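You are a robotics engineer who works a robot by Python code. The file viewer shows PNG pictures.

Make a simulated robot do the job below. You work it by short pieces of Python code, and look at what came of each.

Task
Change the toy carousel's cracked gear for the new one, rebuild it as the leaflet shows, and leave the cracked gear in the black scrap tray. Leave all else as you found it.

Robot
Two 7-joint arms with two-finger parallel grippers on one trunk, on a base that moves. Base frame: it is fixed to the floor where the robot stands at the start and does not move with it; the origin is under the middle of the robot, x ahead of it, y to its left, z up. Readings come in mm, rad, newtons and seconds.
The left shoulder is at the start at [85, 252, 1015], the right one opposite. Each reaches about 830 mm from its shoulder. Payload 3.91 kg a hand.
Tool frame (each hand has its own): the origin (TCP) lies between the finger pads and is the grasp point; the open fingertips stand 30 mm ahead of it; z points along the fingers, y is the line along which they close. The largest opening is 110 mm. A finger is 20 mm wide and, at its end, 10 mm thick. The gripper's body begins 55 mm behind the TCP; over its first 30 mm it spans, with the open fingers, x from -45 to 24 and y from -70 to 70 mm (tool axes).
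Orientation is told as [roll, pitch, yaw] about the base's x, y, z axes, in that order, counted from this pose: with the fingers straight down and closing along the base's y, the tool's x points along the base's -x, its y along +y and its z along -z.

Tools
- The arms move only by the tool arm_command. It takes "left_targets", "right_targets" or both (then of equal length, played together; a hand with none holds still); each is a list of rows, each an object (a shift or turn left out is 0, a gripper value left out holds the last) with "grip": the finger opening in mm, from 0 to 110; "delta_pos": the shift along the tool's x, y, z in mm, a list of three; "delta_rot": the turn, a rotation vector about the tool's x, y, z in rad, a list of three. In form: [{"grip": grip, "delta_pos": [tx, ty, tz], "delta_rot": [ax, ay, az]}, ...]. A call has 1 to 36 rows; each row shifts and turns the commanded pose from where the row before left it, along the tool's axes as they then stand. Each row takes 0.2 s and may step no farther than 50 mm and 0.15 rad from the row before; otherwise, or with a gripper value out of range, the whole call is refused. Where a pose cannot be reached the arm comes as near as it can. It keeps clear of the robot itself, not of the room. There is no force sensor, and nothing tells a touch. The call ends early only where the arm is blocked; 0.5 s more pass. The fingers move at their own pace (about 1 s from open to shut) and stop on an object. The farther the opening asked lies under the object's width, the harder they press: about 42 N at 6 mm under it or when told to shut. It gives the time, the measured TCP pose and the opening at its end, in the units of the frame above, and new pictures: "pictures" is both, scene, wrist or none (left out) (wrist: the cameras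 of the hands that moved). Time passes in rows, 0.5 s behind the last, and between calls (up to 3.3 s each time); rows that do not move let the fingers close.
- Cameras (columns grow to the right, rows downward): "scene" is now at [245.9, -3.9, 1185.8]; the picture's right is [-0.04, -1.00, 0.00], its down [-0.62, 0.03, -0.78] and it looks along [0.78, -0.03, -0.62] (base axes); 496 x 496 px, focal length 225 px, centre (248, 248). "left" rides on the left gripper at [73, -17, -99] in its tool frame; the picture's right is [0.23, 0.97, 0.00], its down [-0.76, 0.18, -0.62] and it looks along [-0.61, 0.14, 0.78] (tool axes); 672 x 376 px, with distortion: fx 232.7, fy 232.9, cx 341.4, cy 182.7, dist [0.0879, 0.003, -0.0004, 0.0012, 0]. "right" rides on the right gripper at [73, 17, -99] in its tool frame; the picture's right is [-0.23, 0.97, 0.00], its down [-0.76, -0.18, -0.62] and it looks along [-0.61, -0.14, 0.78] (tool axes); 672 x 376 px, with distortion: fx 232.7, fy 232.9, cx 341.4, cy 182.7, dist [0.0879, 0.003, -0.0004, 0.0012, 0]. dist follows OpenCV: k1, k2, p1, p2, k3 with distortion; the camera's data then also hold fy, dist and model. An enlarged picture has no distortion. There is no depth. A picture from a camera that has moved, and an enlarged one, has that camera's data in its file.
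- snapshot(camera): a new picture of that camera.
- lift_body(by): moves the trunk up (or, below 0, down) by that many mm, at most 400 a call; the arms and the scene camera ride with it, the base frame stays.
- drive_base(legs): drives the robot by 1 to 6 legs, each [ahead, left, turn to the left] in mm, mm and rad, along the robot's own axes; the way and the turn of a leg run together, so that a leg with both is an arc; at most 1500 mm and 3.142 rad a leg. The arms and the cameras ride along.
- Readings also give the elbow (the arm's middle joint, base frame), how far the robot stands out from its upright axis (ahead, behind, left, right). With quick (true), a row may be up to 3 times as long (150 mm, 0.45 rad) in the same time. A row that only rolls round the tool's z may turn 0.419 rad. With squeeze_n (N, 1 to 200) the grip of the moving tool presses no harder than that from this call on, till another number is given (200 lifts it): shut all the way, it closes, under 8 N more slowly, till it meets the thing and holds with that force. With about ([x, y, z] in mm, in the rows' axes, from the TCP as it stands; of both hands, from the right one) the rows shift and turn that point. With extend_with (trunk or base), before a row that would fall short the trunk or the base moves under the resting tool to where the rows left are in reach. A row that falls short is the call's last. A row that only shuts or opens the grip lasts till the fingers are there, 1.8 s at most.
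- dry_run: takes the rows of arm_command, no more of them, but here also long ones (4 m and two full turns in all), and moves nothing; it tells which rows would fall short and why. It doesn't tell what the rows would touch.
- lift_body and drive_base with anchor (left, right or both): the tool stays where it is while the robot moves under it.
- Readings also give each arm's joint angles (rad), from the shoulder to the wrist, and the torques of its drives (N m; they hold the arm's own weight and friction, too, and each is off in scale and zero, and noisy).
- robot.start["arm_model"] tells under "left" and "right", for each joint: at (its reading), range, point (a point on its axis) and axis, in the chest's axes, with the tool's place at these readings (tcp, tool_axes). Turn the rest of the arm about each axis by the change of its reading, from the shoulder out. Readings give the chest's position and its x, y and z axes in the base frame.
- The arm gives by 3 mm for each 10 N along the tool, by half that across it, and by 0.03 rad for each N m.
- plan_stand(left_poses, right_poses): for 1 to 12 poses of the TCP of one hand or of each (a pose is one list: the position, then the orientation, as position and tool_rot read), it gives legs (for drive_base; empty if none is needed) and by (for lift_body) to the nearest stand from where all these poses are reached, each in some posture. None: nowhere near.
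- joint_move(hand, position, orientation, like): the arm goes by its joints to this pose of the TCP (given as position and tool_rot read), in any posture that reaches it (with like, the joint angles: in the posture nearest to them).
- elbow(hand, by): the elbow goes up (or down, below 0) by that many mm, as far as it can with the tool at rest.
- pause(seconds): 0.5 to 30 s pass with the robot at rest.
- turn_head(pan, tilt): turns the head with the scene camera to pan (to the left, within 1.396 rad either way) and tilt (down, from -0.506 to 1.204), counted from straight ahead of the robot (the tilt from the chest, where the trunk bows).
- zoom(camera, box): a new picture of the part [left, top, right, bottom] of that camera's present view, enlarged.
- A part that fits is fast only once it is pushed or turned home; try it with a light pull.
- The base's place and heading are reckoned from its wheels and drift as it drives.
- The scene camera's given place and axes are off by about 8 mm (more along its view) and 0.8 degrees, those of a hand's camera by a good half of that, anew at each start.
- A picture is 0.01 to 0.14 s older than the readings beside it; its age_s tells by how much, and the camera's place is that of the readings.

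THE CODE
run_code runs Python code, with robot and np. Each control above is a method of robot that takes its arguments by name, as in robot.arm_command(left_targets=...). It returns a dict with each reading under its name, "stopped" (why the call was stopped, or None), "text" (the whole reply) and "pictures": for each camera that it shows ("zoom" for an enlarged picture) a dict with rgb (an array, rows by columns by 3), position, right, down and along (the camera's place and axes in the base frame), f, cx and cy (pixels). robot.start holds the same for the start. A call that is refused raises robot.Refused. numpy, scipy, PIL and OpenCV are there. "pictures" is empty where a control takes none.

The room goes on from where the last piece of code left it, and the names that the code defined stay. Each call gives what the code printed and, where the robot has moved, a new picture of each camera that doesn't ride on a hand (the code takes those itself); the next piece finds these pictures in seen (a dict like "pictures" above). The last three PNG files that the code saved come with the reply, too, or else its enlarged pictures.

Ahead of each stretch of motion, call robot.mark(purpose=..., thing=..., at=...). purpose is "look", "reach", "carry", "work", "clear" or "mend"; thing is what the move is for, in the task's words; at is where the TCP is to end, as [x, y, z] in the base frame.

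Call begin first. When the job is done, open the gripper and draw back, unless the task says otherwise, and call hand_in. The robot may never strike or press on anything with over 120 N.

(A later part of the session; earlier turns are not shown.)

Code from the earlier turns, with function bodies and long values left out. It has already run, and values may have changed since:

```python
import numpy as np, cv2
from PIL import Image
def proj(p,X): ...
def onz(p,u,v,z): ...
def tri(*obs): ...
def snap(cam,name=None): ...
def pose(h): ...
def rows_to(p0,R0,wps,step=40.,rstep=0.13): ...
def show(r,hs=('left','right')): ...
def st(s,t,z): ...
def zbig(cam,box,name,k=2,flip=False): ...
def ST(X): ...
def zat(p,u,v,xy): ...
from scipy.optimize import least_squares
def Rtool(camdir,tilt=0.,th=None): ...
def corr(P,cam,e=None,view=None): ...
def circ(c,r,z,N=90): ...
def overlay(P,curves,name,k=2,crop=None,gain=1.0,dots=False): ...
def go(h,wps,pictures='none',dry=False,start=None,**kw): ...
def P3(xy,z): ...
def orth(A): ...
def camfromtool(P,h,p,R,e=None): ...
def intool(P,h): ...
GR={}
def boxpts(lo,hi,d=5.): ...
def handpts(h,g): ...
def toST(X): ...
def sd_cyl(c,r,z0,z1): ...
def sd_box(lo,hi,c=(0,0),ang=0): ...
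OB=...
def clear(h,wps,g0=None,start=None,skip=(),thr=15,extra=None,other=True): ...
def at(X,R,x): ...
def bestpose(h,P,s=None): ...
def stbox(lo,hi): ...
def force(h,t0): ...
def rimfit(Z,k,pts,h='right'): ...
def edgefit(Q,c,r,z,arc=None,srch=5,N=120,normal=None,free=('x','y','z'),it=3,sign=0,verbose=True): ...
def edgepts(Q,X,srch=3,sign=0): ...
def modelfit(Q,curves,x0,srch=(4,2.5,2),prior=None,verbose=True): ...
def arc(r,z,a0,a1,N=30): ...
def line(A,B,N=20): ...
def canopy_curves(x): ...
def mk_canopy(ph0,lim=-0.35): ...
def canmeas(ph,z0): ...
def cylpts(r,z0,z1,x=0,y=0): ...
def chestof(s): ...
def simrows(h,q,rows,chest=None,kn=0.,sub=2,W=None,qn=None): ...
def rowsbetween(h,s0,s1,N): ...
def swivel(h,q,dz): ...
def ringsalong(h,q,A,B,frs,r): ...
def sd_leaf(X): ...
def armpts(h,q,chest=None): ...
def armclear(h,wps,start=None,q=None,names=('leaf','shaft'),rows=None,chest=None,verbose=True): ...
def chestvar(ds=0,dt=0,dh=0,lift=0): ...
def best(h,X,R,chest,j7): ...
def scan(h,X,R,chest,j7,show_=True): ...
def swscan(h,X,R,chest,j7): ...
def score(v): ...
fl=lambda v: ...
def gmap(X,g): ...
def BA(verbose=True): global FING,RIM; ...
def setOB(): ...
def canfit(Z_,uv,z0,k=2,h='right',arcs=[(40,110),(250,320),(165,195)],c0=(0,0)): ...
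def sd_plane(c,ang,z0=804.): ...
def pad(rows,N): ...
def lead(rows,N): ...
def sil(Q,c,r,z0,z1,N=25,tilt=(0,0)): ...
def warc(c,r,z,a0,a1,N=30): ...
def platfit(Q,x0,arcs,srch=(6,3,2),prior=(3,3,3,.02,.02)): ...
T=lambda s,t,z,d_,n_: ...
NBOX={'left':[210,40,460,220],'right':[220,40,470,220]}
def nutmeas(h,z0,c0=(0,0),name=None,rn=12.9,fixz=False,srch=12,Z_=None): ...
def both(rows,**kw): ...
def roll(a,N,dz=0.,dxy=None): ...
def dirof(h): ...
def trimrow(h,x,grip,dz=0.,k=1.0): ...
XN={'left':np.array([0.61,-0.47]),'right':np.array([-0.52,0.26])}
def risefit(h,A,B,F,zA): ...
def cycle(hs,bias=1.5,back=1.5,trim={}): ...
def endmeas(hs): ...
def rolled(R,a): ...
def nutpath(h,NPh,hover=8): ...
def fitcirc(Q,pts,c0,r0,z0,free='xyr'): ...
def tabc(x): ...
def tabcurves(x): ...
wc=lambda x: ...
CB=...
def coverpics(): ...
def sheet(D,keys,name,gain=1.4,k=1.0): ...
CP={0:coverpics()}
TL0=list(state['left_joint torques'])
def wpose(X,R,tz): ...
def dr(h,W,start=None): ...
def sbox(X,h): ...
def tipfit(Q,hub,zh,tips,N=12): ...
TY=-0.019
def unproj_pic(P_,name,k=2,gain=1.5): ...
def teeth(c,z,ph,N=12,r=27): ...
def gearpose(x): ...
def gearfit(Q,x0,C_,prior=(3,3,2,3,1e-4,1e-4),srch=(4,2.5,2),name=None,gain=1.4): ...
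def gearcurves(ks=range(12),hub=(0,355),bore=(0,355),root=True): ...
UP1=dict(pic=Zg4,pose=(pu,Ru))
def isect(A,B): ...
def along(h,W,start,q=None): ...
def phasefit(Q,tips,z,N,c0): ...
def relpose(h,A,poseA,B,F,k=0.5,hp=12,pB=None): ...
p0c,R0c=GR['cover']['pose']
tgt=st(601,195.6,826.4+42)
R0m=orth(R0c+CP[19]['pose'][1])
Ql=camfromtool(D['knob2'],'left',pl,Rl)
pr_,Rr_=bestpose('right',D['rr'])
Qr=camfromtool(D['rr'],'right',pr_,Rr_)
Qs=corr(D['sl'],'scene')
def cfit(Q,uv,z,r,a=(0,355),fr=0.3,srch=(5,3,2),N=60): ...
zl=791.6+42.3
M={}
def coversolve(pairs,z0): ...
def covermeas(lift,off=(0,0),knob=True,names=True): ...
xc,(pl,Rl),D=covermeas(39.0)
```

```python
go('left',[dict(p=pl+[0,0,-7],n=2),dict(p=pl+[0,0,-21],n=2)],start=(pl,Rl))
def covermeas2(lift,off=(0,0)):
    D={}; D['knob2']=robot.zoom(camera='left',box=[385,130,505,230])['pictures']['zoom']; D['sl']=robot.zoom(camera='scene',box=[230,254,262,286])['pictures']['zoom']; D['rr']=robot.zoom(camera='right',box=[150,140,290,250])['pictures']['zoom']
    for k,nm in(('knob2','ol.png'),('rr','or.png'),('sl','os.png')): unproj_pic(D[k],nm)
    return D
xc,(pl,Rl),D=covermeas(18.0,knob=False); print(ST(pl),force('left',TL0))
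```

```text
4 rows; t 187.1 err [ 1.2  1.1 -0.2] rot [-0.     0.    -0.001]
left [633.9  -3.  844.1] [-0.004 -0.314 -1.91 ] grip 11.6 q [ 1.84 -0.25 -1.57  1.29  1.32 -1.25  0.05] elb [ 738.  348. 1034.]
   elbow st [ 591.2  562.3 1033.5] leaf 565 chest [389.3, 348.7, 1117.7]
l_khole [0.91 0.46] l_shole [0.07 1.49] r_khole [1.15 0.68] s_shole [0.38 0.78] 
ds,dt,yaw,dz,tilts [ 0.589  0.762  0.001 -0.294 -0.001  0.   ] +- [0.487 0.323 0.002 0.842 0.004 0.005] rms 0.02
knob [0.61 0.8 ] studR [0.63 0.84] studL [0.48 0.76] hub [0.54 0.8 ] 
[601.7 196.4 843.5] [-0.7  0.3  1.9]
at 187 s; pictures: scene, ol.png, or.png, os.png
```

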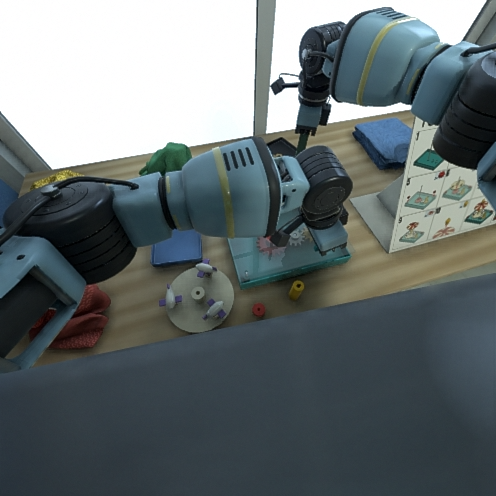

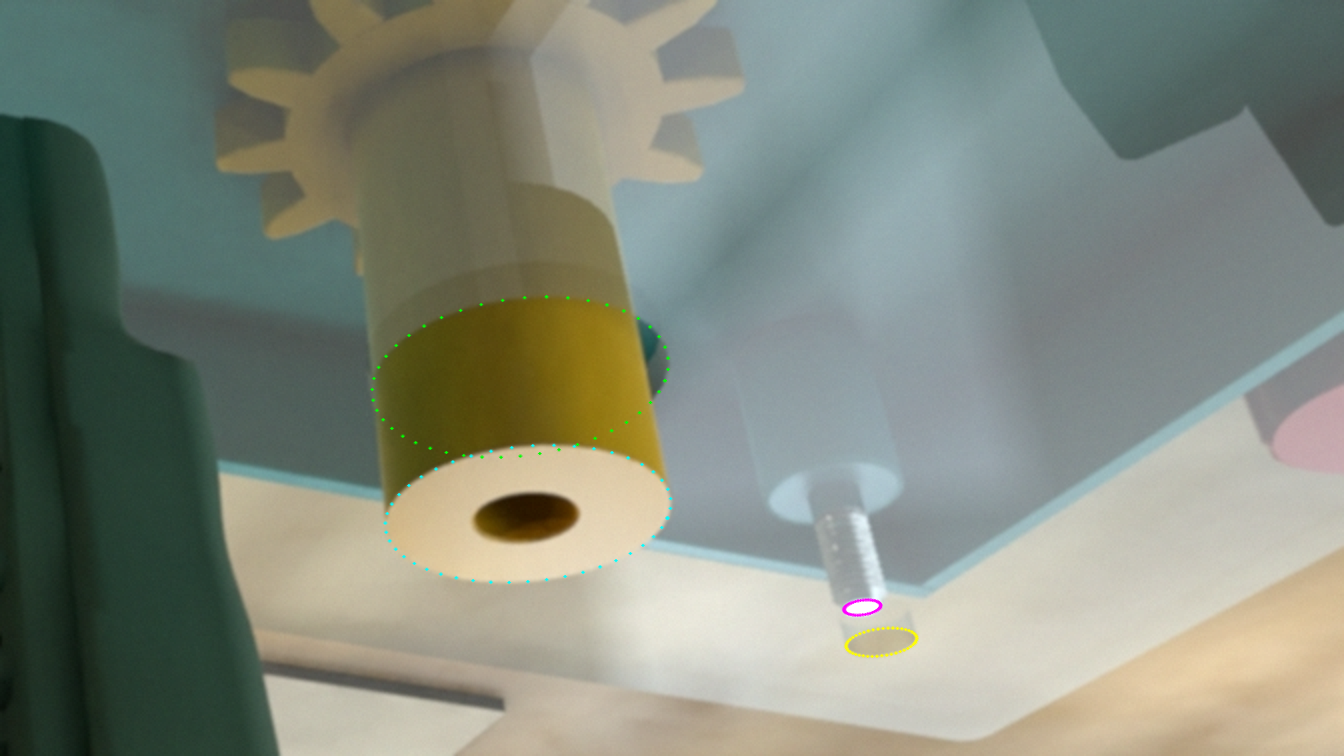

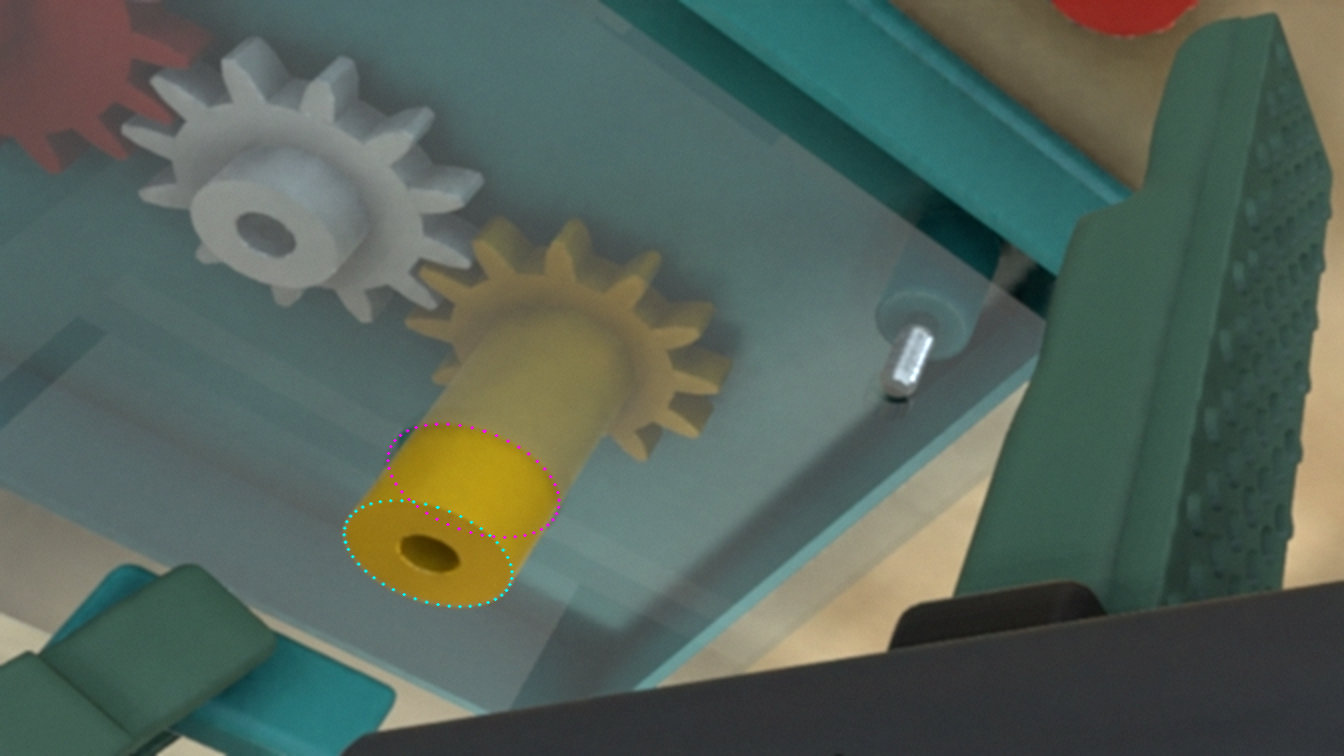

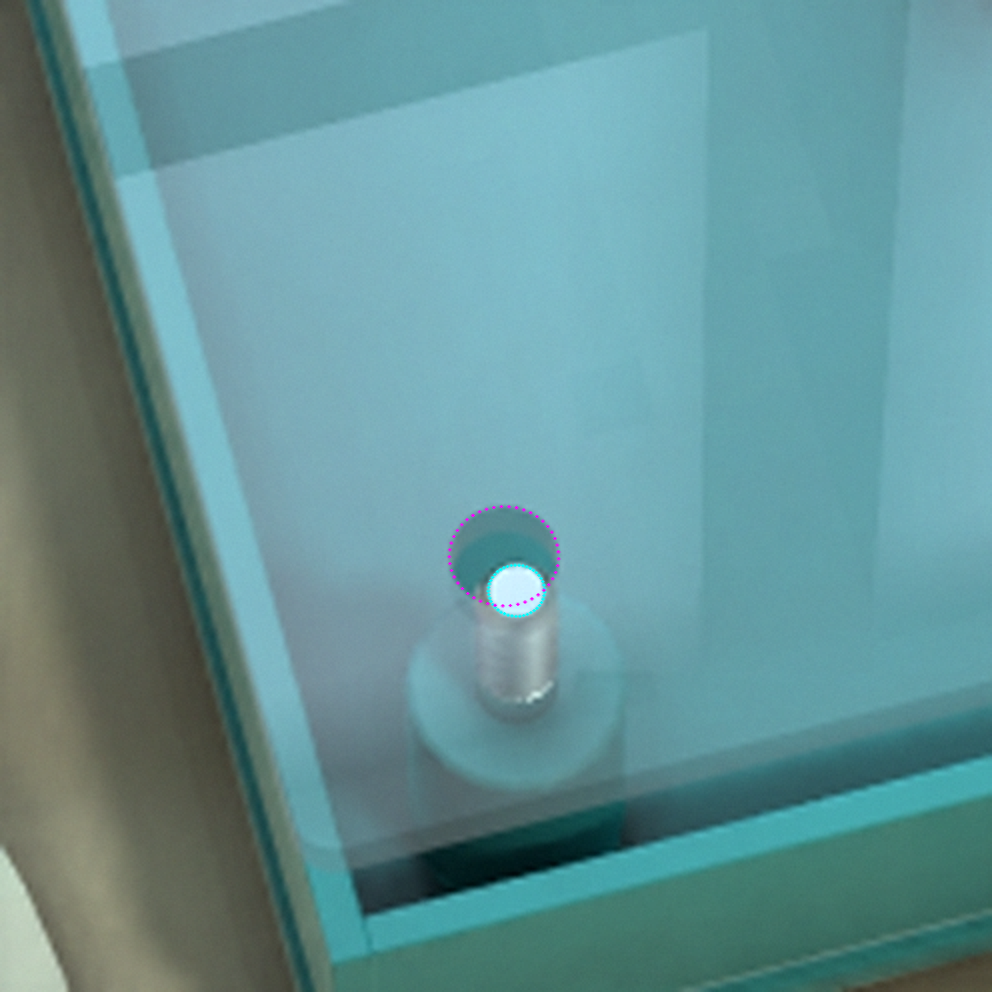

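```python
d=st(-0.65,-0.75,0)
go('left',[dict(p=pl+d+[0,0,-1.5],n=1),dict(p=pl+d+[0,0,-8],n=2),dict(p=pl+d+[0,0,-18.2],n=2)],start=(pl,Rl))
D=covermeas2(0); pl,Rl=bestpose('left',D['knob2']); print(ST(pl),force('left',TL0))
D2=coverpics(); CB['stud']=[440,150,530,220]; D2['stud']=robot.zoom(camera='left',box=CB['stud'])['pictures']['zoom']
im=[]
for D_ in(CP[0],D2): im.append(np.hstack([D_['stud']['rgb'],D_['hub']['rgb']]))
Image.fromarray(np.clip(np.vstack(im)*1.3,0,255).astype(np.uint8)).save('c.png')
```

```text
5 rows; t 188.5 err [0.3 0.8 1.2] rot [ 0.002 -0.006 -0.001]
left [632.4  -2.1 826.5] [ 0.002 -0.31  -1.911] grip 11.6 q [ 1.82 -0.26 -1.6   1.28  1.3  -1.23  0.04] elb [ 739.  351. 1026.]
   elbow st [ 591.6  565.7 1025.8] leaf 567 chest [389.2, 348.8, 1117.8]
[600.3 196.  827. ] [-0.1 -0.9 -0.2]
at 188 s; pictures: scene, or.png, os.png, c.png
```

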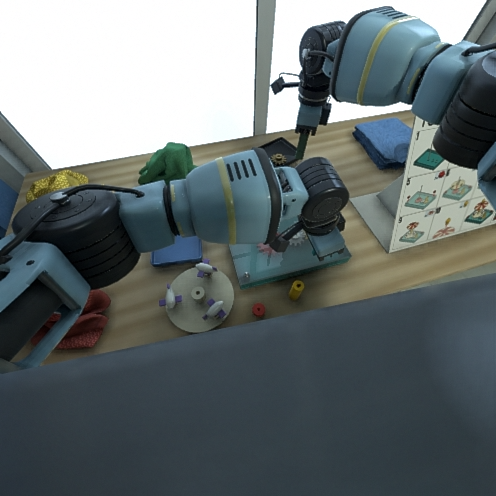

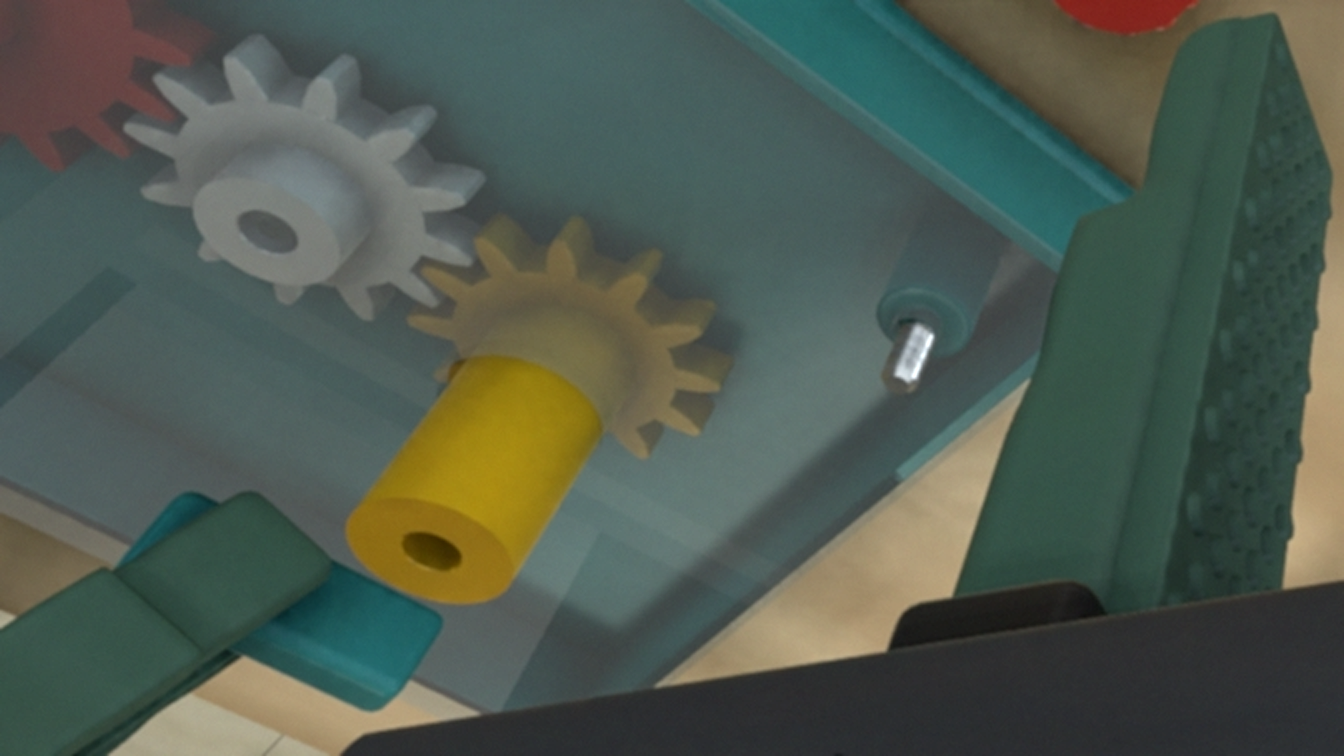

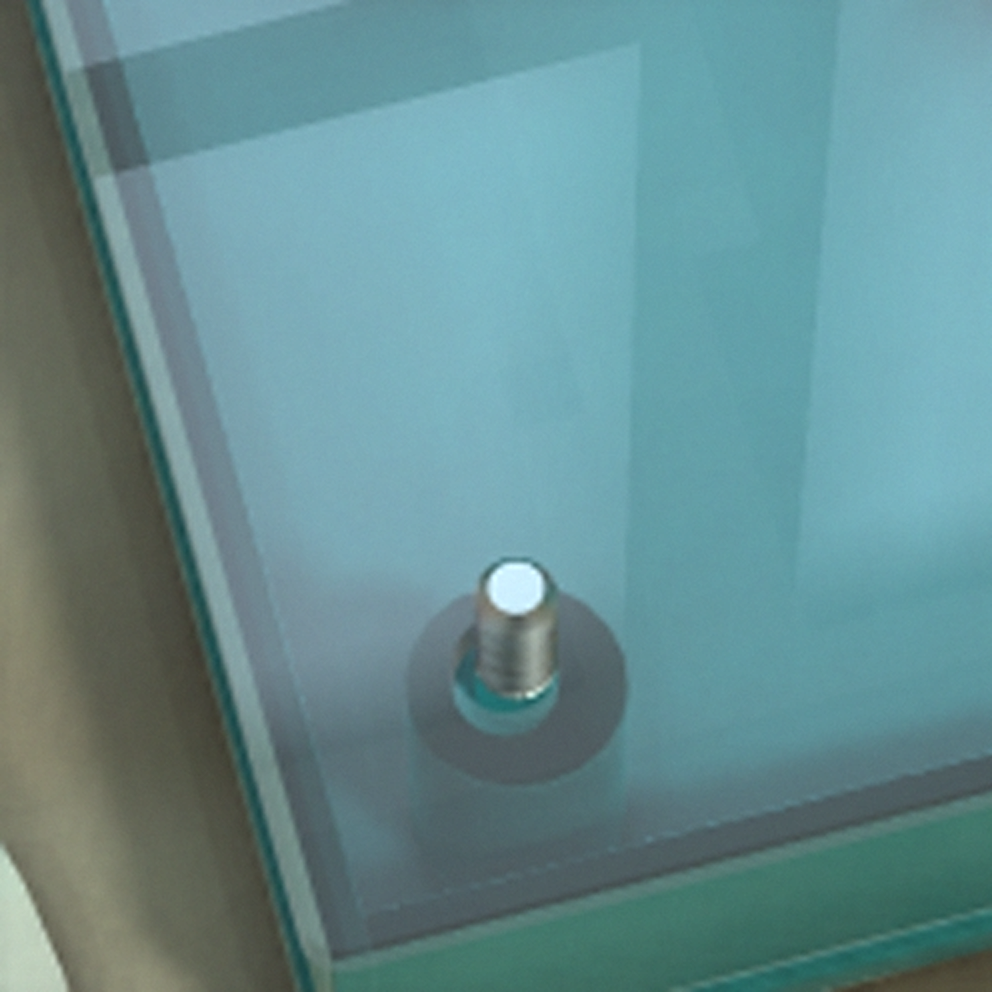

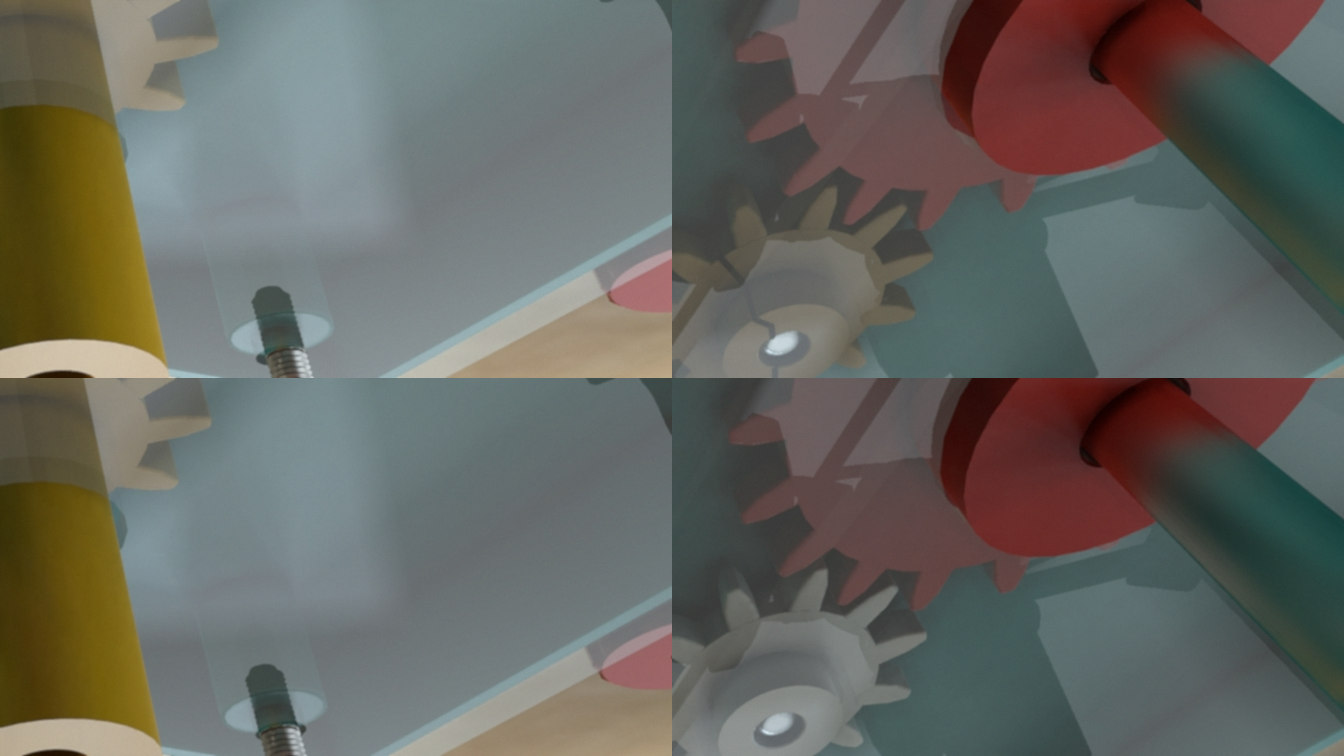

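```python
ZA=zbig('left',[525,180,595,225],'a.png',k=2); QA_=camfromtool(ZA,'left',pl,Rl)
ZB_=zbig('right',[250,105,320,155],'b.png',k=2); QB_=camfromtool(ZB_,'right',*bestpose('right',ZB_))
Zs=snap('scene'); Q=corr(Zs,'scene'); ZC=robot.zoom(camera='scene',box=sbox(st(520.5,361,768),12))['pictures']['zoom']; QC=corr(ZC,'scene')
unproj_pic(ZC,'c.png')
print(ST(UP1['pose'][0]))
```

```text
[663.7 212.2 875.6]
at 188 s; pictures: a.png, b.png, c.png
```

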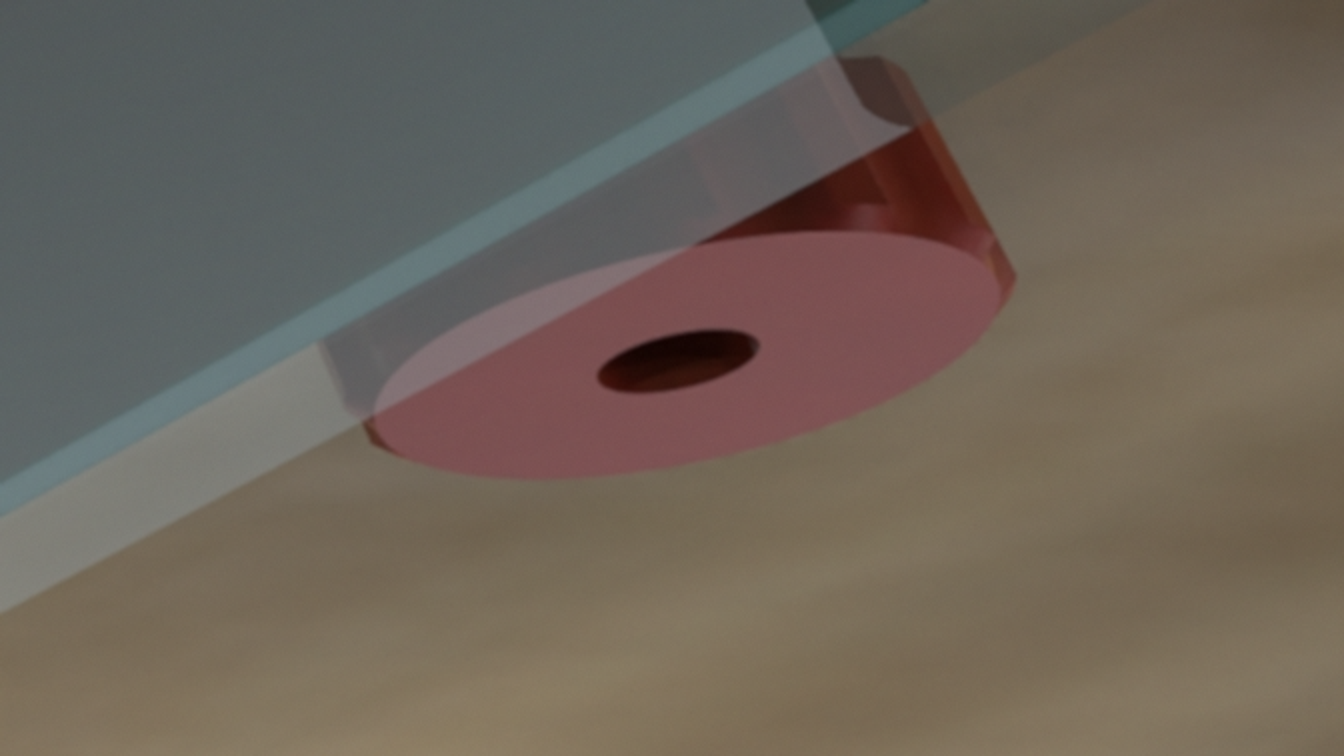

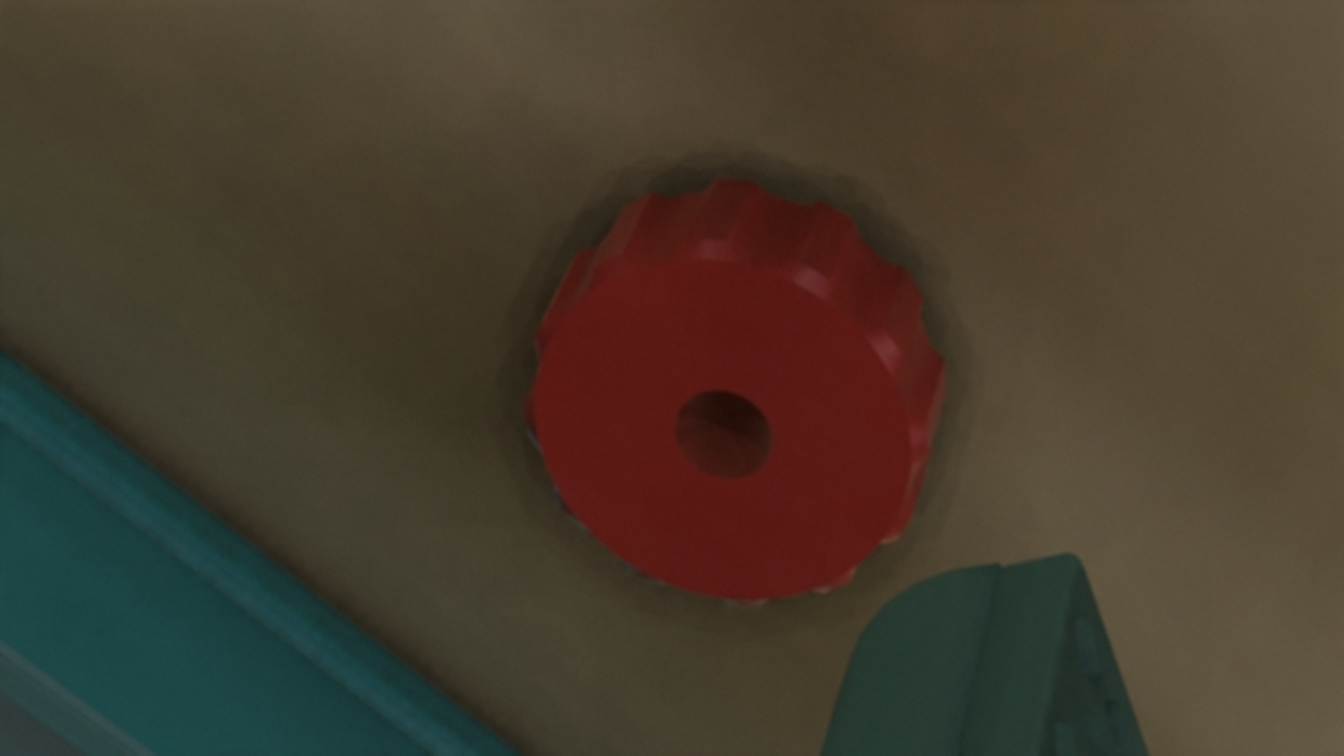

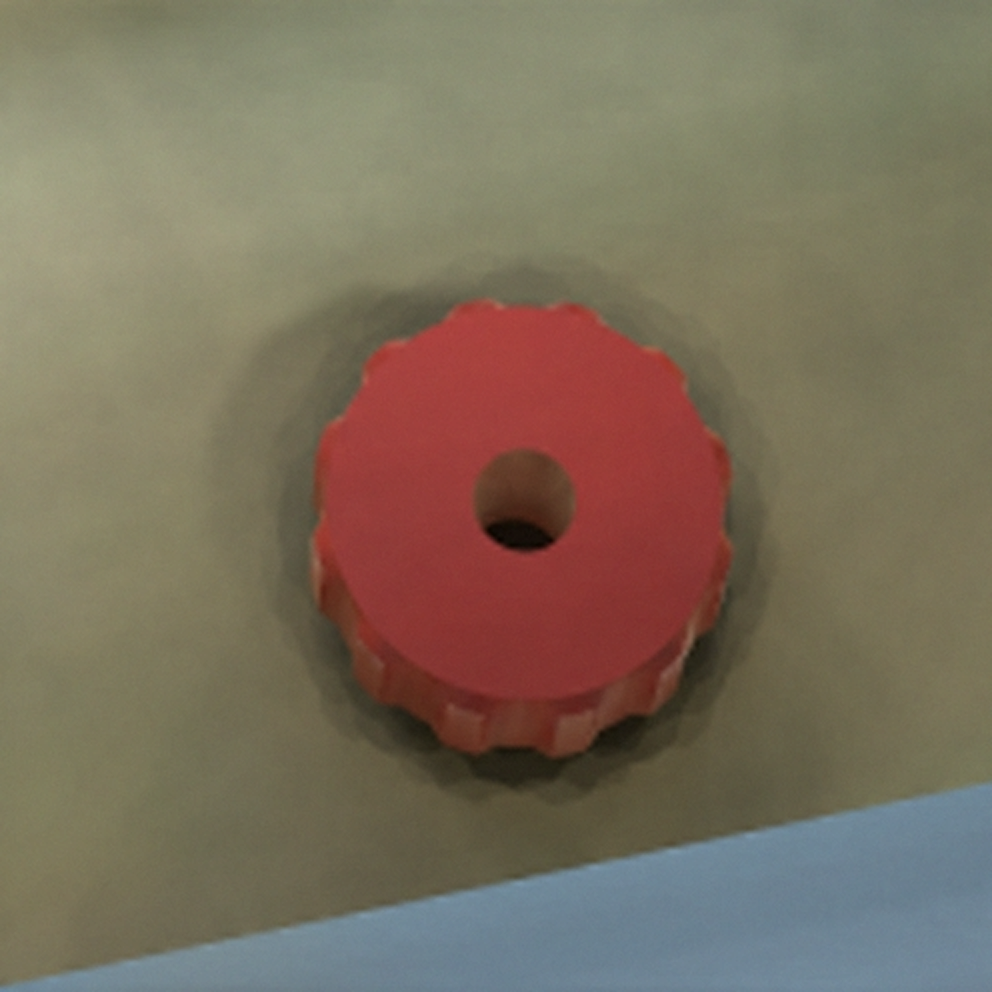

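```python
X,e=tri((QA_,678/2,361/2),(QB_,724/2,434/2)); print('nutR',ST(X),e)
for z in(772,775,777):
    c,r_=cfit(QC,(525,499),z,3.25); c2,r2=cfit(QC,(525,502),z,12.7,a=(150,250)); 
    xb,eb=fitcirc(QC,np.array([(486,533),(502,524),(521,520),(540,523),(557,533)])/2,c,r_,z-15,'z')
    print(z,ST(c),round(r_,2),round(r2,2),'bore bottom',xb[2].round(1),'len',(z-xb[2]).round(1),eb)
cR,rR=cfit(QB_,(724,434),X[2],3.25); print(cfit(QB_,(722,430),X[2],12.7,a=(0,355)),rR)
print('scale z from left cam',fitcirc(QA_,np.array([(375,415),(420,465),(550,480),(700,460),(850,412),(960,350),(1000,295),(960,250),(830,231),(690,247),(520,295),(410,360)])/2,X,12.7,X[2],'xyr'))
print('rib length',[ (onz(QA_,1015/2,275/2,z)) for z in(X[2]-1,)], zat)
```

```text
nutR [801.4 149.4 774.7] [0.1, 0.1]
772 [519.2 359.6 772. ] 3.39 13.51 bore bottom 756.0 len 16.0 0.312
775 [518.4 360.1 775. ] 3.37 13.04 bore bottom 759.0 len 16.0 0.311
777 [517.9 360.3 777. ] 3.35 13.38 bore bottom 761.1 len 15.9 0.309
(array([ 807.871, -109.706,  774.7  ]), np.float64(12.982657497784698)) 3.344765496590442
scale z from left cam (array([ 807.617, -109.95 ,  774.7  ,   12.895]), np.float64(0.159))
rib length [array([ 819.851, -103.068,  773.7  ])] <function zat at 0x7f482ab9e8e0>
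at 188 s; pictures: none, as the robot has not moved
```

```python
robot.mark(purpose='clear',thing='cover',at=fl(pl+[0,0,24]))
r=both({'left':[dict(grip=30)]})
for k_ in('wallF','wallB','wallL','wallR','redgear','yelgear'): OB.pop(k_,None)
OB['base']=sd_box([-98,-137,758],[98,137,792],(668,249),np.degrees(TY)); OB['tab']=sd_box([595,152,790],[606.5,203,811.5])
NPK={'left':st(519.5,360.3,775.2),'right':st(801,149.8,775.2)}
OB['nutL']=sd_cyl(ST(NPK['left'])[:2],13.7,758,775.5); OB['nutR']=sd_cyl(ST(NPK['right'])[:2],13.7,758,775.5)
pl,Rl=bestpose('left',robot.zoom(camera='left',box=[0,0,672,376])['pictures']['zoom']); p,R=bestpose('right',robot.zoom(camera='right',box=[0,0,672,376])['pictures']['zoom'])
WL=[dict(p=pl+[0,0,24],n=1),dict(p=st(591,207,872),R=Rtool(104,16),n=2),dict(p=st(560,255,885),R=Rtool(135,11),grip=38,n=4),dict(p=st(530,330,876),R=Rtool(174,4),n=5),dict(p=st(521,357,842),R=Rtool(190,1),n=2),dict(p=NPK['left']+[0,0,18+20],R=Rtool(197),n=1)]
WR=[dict(p=st(828,145,885),R=Rtool(126),grip=38,n=8),dict(p=st(803,150,855),R=Rtool(167),n=5),dict(p=NPK['right']+[0,0,18+20],R=Rtool(180),n=2)]
clear('left',WL+[dict(p=NPK['left']+[0,0,18],n=1)],start=(pl,Rl),thr=20,other=False); armclear('left',WL,start=(pl,Rl),names=('shaft','red'))
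clear('right',WR+[dict(p=NPK['right']+[0,0,18],n=1)],start=(p,R),thr=20,other=False); along('right',WR+[dict(p=NPK['right']+[0,0,18],n=1)],(p,R))
rows={'left':rows_to(pl,Rl,WL)[0],'right':rows_to(p,R,WR)[0]}
for h in rows: print(len(rows[h]),max(np.linalg.norm(r_['delta_pos']) for r_ in rows[h]),max(np.linalg.norm(r_['delta_rot']) for r_ in rows[h]))
print(robot.dry_run(left_targets=rows['left'],right_targets=rows['right'])['text'])
```

```text
16 rows; close: {('finger', 'table'): (3.2, 15), ('finger', 'nutL'): (5.3, 15), ('finger', 'tab'): (7.7, 0), ('finger', 'base'): (14.1, 0)}
arm clear {'shaft': (60, 0), 'red': (94, 14), 'right': (86, 2)} min joint margins [1.05 0.14 0.99 0.59 1.53 0.28 0.77] end q [ 1.68  0.04 -1.57  1.91  1.19 -1.68  2.24] elb [606. 656. 979.]
16 rows; close: {('finger', 'table'): (3.2, 15), ('finger', 'nutR'): (5.3, 15)}
 leaf [57, 55, 53, 51, 49, 48, 47, 46, 43, 39, 37, 34, 32, 27, 25, 24]
 j7 [-0.86, -0.98, -1.11, -1.23, -1.35, -1.48, -1.6, -1.73, -1.85, -1.97, -2.1, -2.23, -2.35, -2.47, -2.58, -2.59]
 j4 [0.81, 0.86, 0.91, 0.95, 0.99, 1.03, 1.06, 1.1, 1.13, 1.16, 1.19, 1.22, 1.25, 1.24, 1.22, 1.19]
 step 20.9 0.146
15 29.027228596612485 0.14204381033110786
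15 20.924148728203953 0.1460530660406704
every row is in reach
at 189 s; pictures: scene, 543_zoom.png, 544_zoom.png
```

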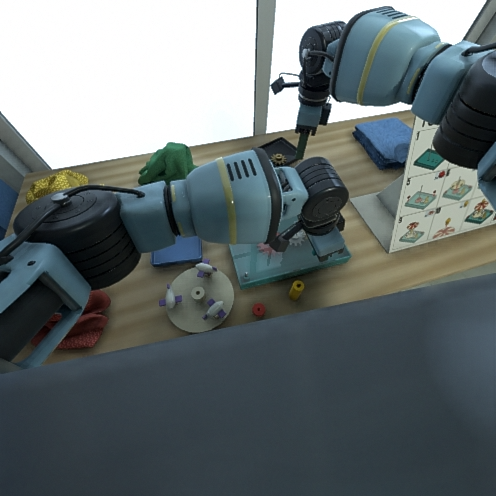

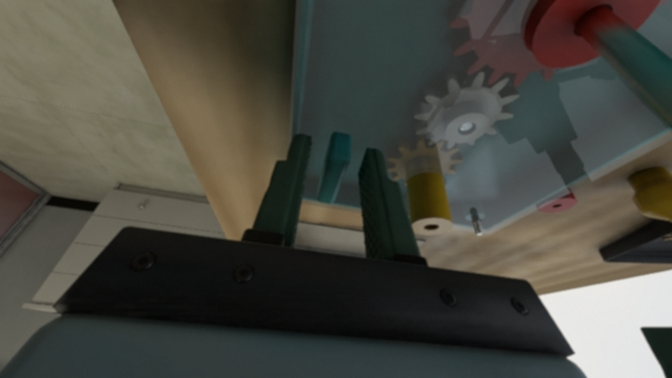

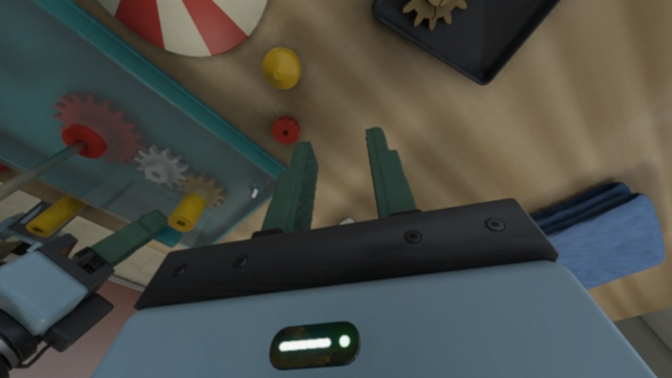

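```python
WL.append(dict(p=NPK['left']+[0,0,18+5],n=1)); WR.append(dict(p=NPK['right']+[0,0,18+5],n=1))
rows={'left':rows_to(pl,Rl,WL)[0],'right':rows_to(p,R,WR)[0]}
robot.mark(purpose='reach',thing='red nuts',at=fl(NPK['left']+[0,0,18]))
r=both(rows); show(r)
def nutfit(h,z0,c0=(0,0),name=None,zp=1.5):
    Z_=robot.zoom(camera=h,box=NBOX[h])['pictures']['zoom']
    x,_=nutmeas(h,z0,c0=c0,fixz=True,Z_=Z_); Q=intool(Z_,h)
    cv_=lambda x:[arc(3.3,x[2],0,355,50)+[x[0],x[1],0],arc(12.95,x[2],125,235,50)+[x[0],x[1],0],arc(12.95,x[2],-50,50,40)+[x[0],x[1],0]]
    y=modelfit(Q,cv_,x[:3],srch=(3,2),prior=[3,3,zp],verbose=False)
    if name: overlay(Q,[circ(y,3.3,y[2]),circ(y,12.95,y[2])],name,dots=True,gain=1.4)
    return x,y,Z_
for h in('left','right'):
    p,R=pose(h); x,y,Z_=nutfit(h,p[2]-775.2,name=f'n{h}.png'); p,R=bestpose(h,Z_); print(h,x.round(2),y.round(2),ST(p),ST(p+R@x[:3]),ST(p+R@y)); XN[h]=x
```

```text
left [606.9 177.8 797.7] [-0.001 -0.001 -0.024] grip 38.4 q [ 1.66  0.04 -1.6   1.89  1.16 -1.66  2.23] elb [778. 436. 972.]
right [ 805.8 -109.4  799.3] [ 0.    -0.006 -0.317] grip 38.4 q [ 1.98  0.57 -1.79  1.21 -1.55  1.28 -2.59] elb [ 513. -151. 1076.]
left [ 0.48  0.42 22.5   3.21 13.02] [ 0.63  0.38 22.24] [519.9 359.7 797.8] [519.4 359.9 775.3] [519.2 359.8 775.5]
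right [-1.21  0.55 24.1   3.24 12.97] [-0.97  0.59 23.74] [799.9 149.3 799.1] [801.2 149.8 775. ] [800.9 149.9 775.4]
at 193 s; pictures: scene, nleft.png, nright.png
```

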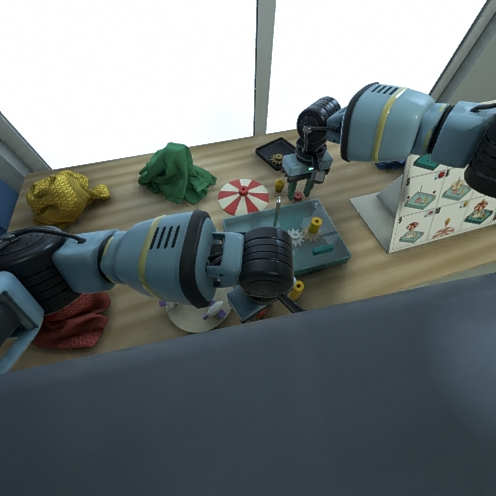

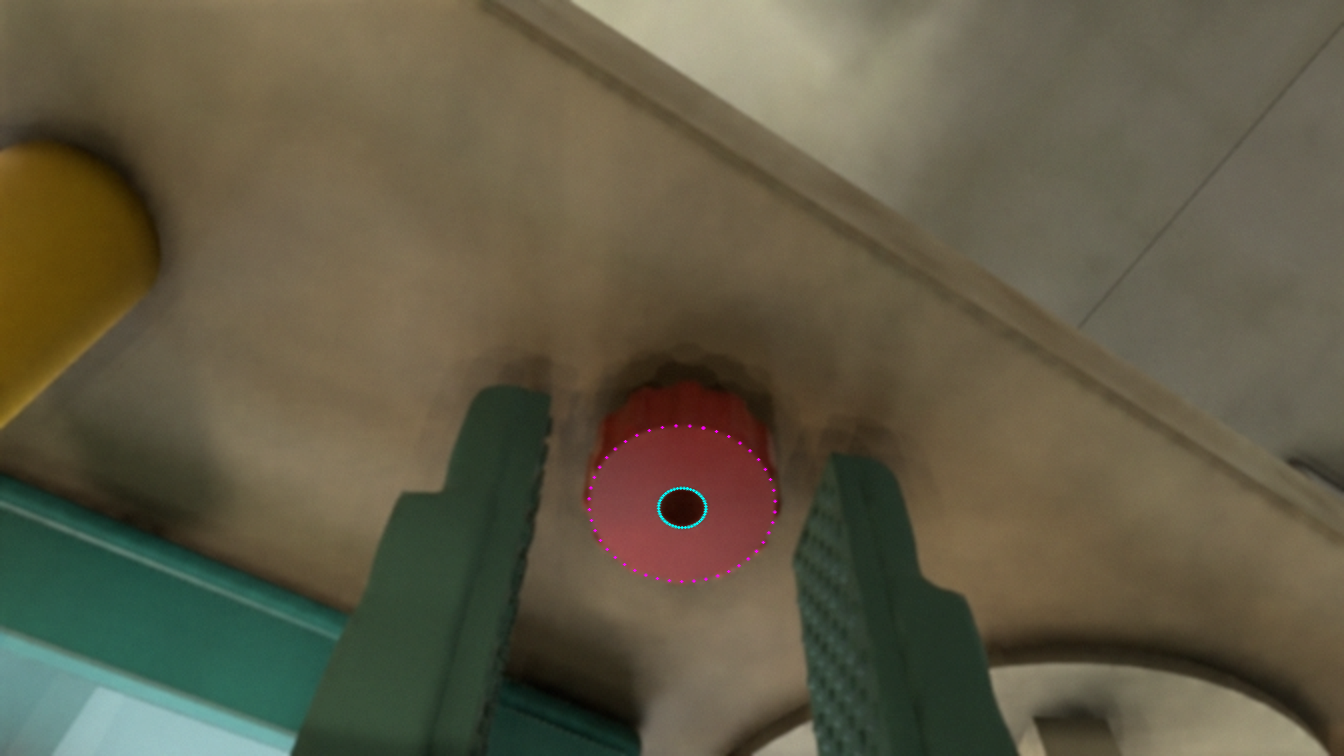

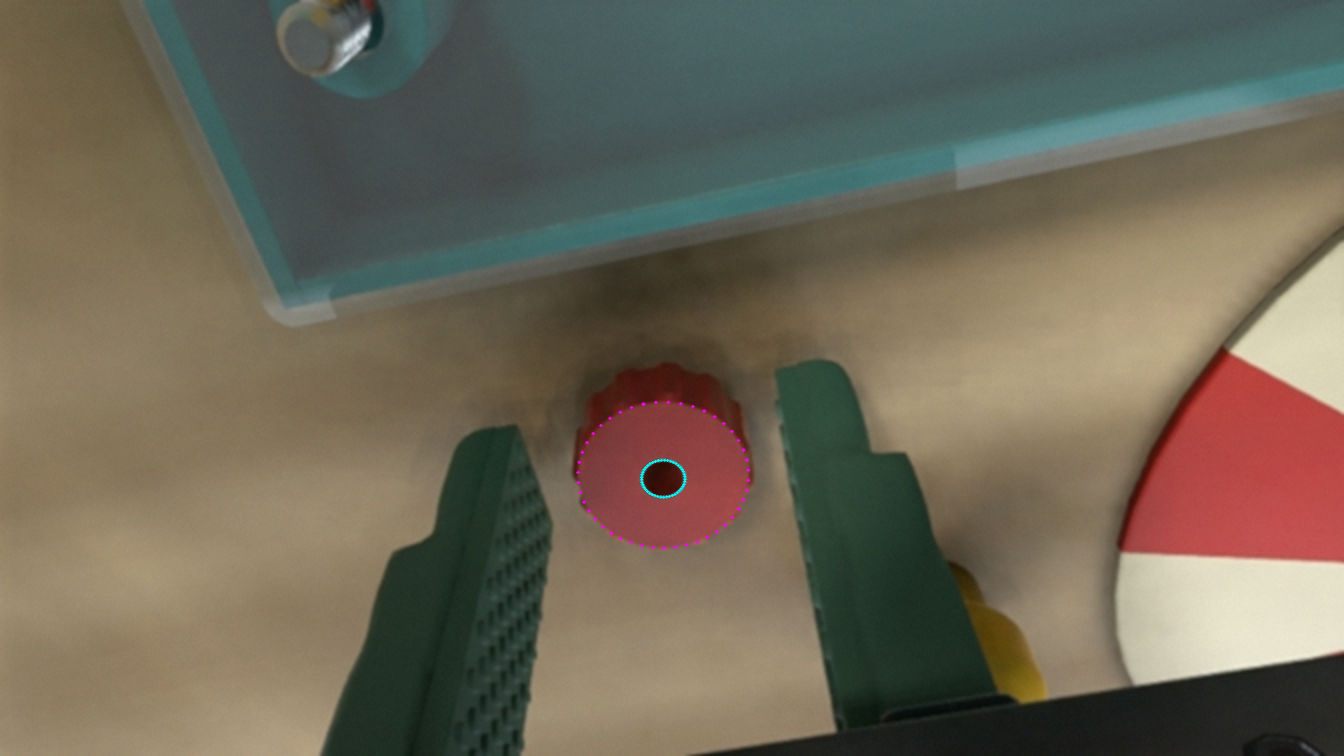

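```python
rows={'left':[dict(delta_pos=[0.55,0.4,4.6]),dict(grip=0)],'right':[dict(delta_pos=[-1.1,0.55,6.2]),dict(grip=0)]}
r=both(rows,squeeze_n=25); show(r)
NT={}; PP={}
for h in('left','right'):
    x,y,Z_=nutfit(h,17.7,name=f'n{h}.png'); p,R=bestpose(h,Z_); print(h,x.round(2),y.round(2),ST(p),ST(p+R@y)); NT[h]=y; PP[h]=(p,R)
STUD={'left':np.array([678.3,161.0]),'right':np.array([735.7,-103.1])}; DIR={'left':246.2,'right':187.4}
rows={}; END={}
for h in NT:
    p,R=PP[h]; a=ST(p); b=ST(P3(STUD[h],0)); d0=dirof(h); zh=804.3+4+16+NT[h][2]
    f_=lambda k,z:st(a[0]+(b[0]-a[0])*k,a[1]+(b[1]-a[1])*k,z); g_=lambda k:Rtool(d0+(DIR[h]-d0)*k)
    W=[dict(p=f_(0,a[2]+16),R=g_(0.08),n=1),dict(p=f_(0.04,a[2]+40),R=g_(0.24),n=1),dict(p=f_(0.22,zh+8),R=g_(0.4),n=1),dict(p=f_(0.55,zh+13),R=g_(0.56),n=1),dict(p=f_(0.85,zh+12),R=g_(0.72),n=1),dict(p=f_(1,zh+7),R=g_(0.88),n=1),dict(p=f_(1,zh),R=g_(1),n=1)]
    clear(h,W,start=(p,R),extra=cylpts(13.7,NT[h][2],NT[h][2]+16),skip=('nutL','nutR','table'),thr=15); armclear(h,W,start=(p,R),names=('leaf','shaft'))
    rows[h],pe,Re=rows_to(p,R,W); END[h]=(pe,Re); print(max(np.linalg.norm(r_['delta_rot']) for r_ in rows[h]))
print(robot.dry_run(left_targets=rows['left'],right_targets=rows['right'])['text'])
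```

```text
left [605.4 180.5 792.6] [-0.001 -0.001 -0.025] grip 25.4 q [ 1.65  0.04 -1.61  1.88  1.15 -1.65  2.22] elb [776. 439. 972.]
right [ 807.1 -109.6  793.4] [ 0.    -0.005 -0.317] grip 27.3 q [ 1.97  0.56 -1.79  1.19 -1.56  1.28 -2.6 ] elb [ 513. -145. 1070.]
left [-0.8  -0.01 17.7   3.21 13.  ] [-0.66 -0.03 17.49] [518.4 360.8 792.5] [519.1 360.9 775. ]
right [ 1.05  0.1  17.7   3.22 12.84] [ 0.66 -0.01 18.4 ] [801.2 149.6 793.3] [800.6 149.6 774.9]
7 rows; close: {('load', 'studL'): (9.9, 6), ('finger', 'studL'): (11.6, 6)}
arm clear {'leaf': (325, 6), 'shaft': (104, 6), 'right': (172, 6)} min joint margins [1.26 0.43 0.99 0.6  1.62 0.23 0.14] end q [ 1.67  0.07 -1.4   1.76  1.19 -1.77  2.86] elb [607. 670. 982.]
0.13767157139731287
7 rows; close: {('load', 'studR'): (9.9, 6), ('finger', 'studR'): (12.2, 6)}
arm clear {'leaf': (24, 6), 'shaft': (121, 0), 'left': (203, 0)} min joint margins [0.87 0.97 0.77 0.9  1.28 0.63 0.39] end q [ 2.08  0.8  -1.8   1.6  -1.58  1.34 -2.56] elb [ 486.  -39. 1102.]
0.02038544566329393
every row is in reach
at 194 s; pictures: scene, nleft.png, nright.png
```

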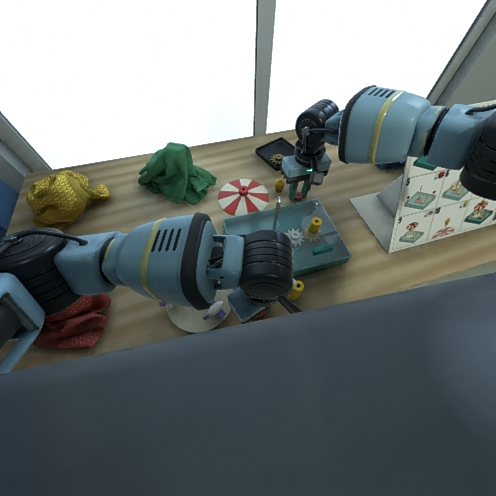

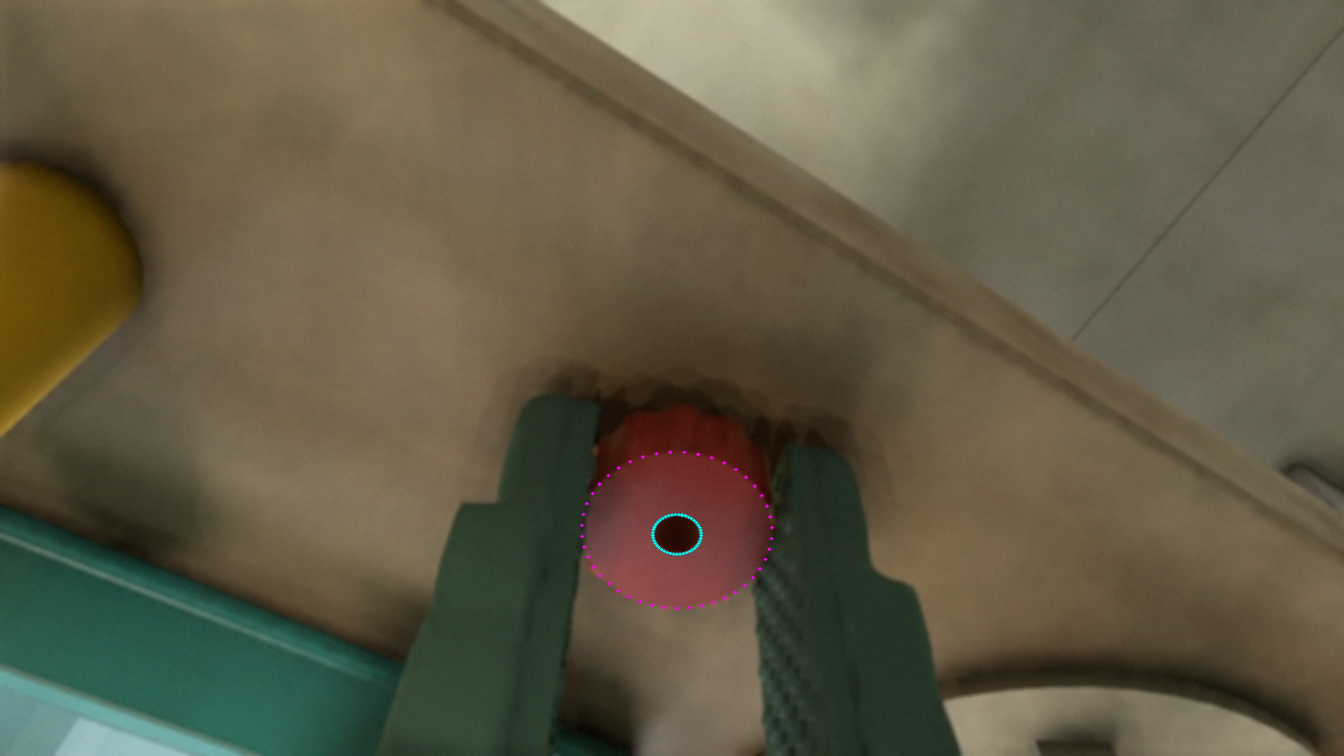

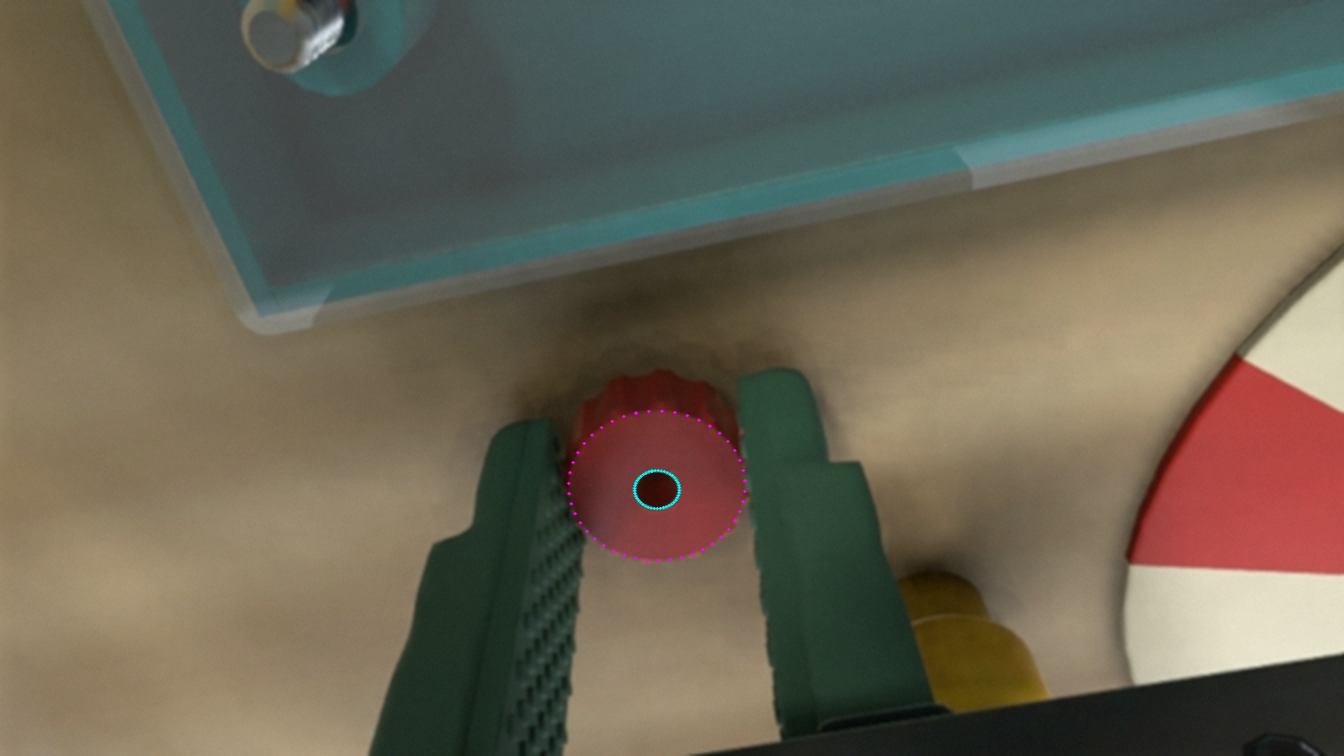

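```python
robot.mark(purpose='carry',thing='red nuts',at=[678.3,161.,830.])
r=both(rows); show(r)
NOWP={}
for h in('left','right'):
    x,y,Z_=nutfit(h,NT[h][2],name=f'n{h}.png'); p,R=bestpose(h,Z_); print(h,x.round(2),y.round(2),p.round(1),(p+R@y).round(1),dirof(h)); NOWP[h]=dict(y=y,pose=(p,R),Z=Z_,full=robot.zoom(camera=h,box=[0,0,672,376])['pictures']['zoom'])
Zs=snap('scene'); Q=corr(Zs,'scene'); SRB=sbox(st(730.6,132.3,806),16); ZSR=zbig('scene',SRB,'a.png',k=2)
```

```text
left [680.1 162.3 843. ] [0.002 0.003 0.839] grip 25.4 q [ 1.67  0.08 -1.4   1.76  1.19 -1.77  2.86] elb [785. 442. 981.]
right [ 736.7 -102.2  841.9] [ 0.     0.005 -0.196] grip 27.3 q [ 2.08  0.8  -1.8   1.6  -1.57  1.35 -2.56] elb [ 448. -189. 1105.]
left [-0.67 -0.03 17.49  3.24 12.79] [-1.41  0.11 18.59] [681.  161.7 842.4] [681.8 162.8 823.8] 246.4
right [ 0.61  0.   18.4   3.25 12.92] [ 0.38 -0.04 18.76] [ 736.8 -102.6  842.1] [ 736.4 -102.5  823.3] 187.1
at 195 s; pictures: scene, nleft.png, nright.png, a.png
```

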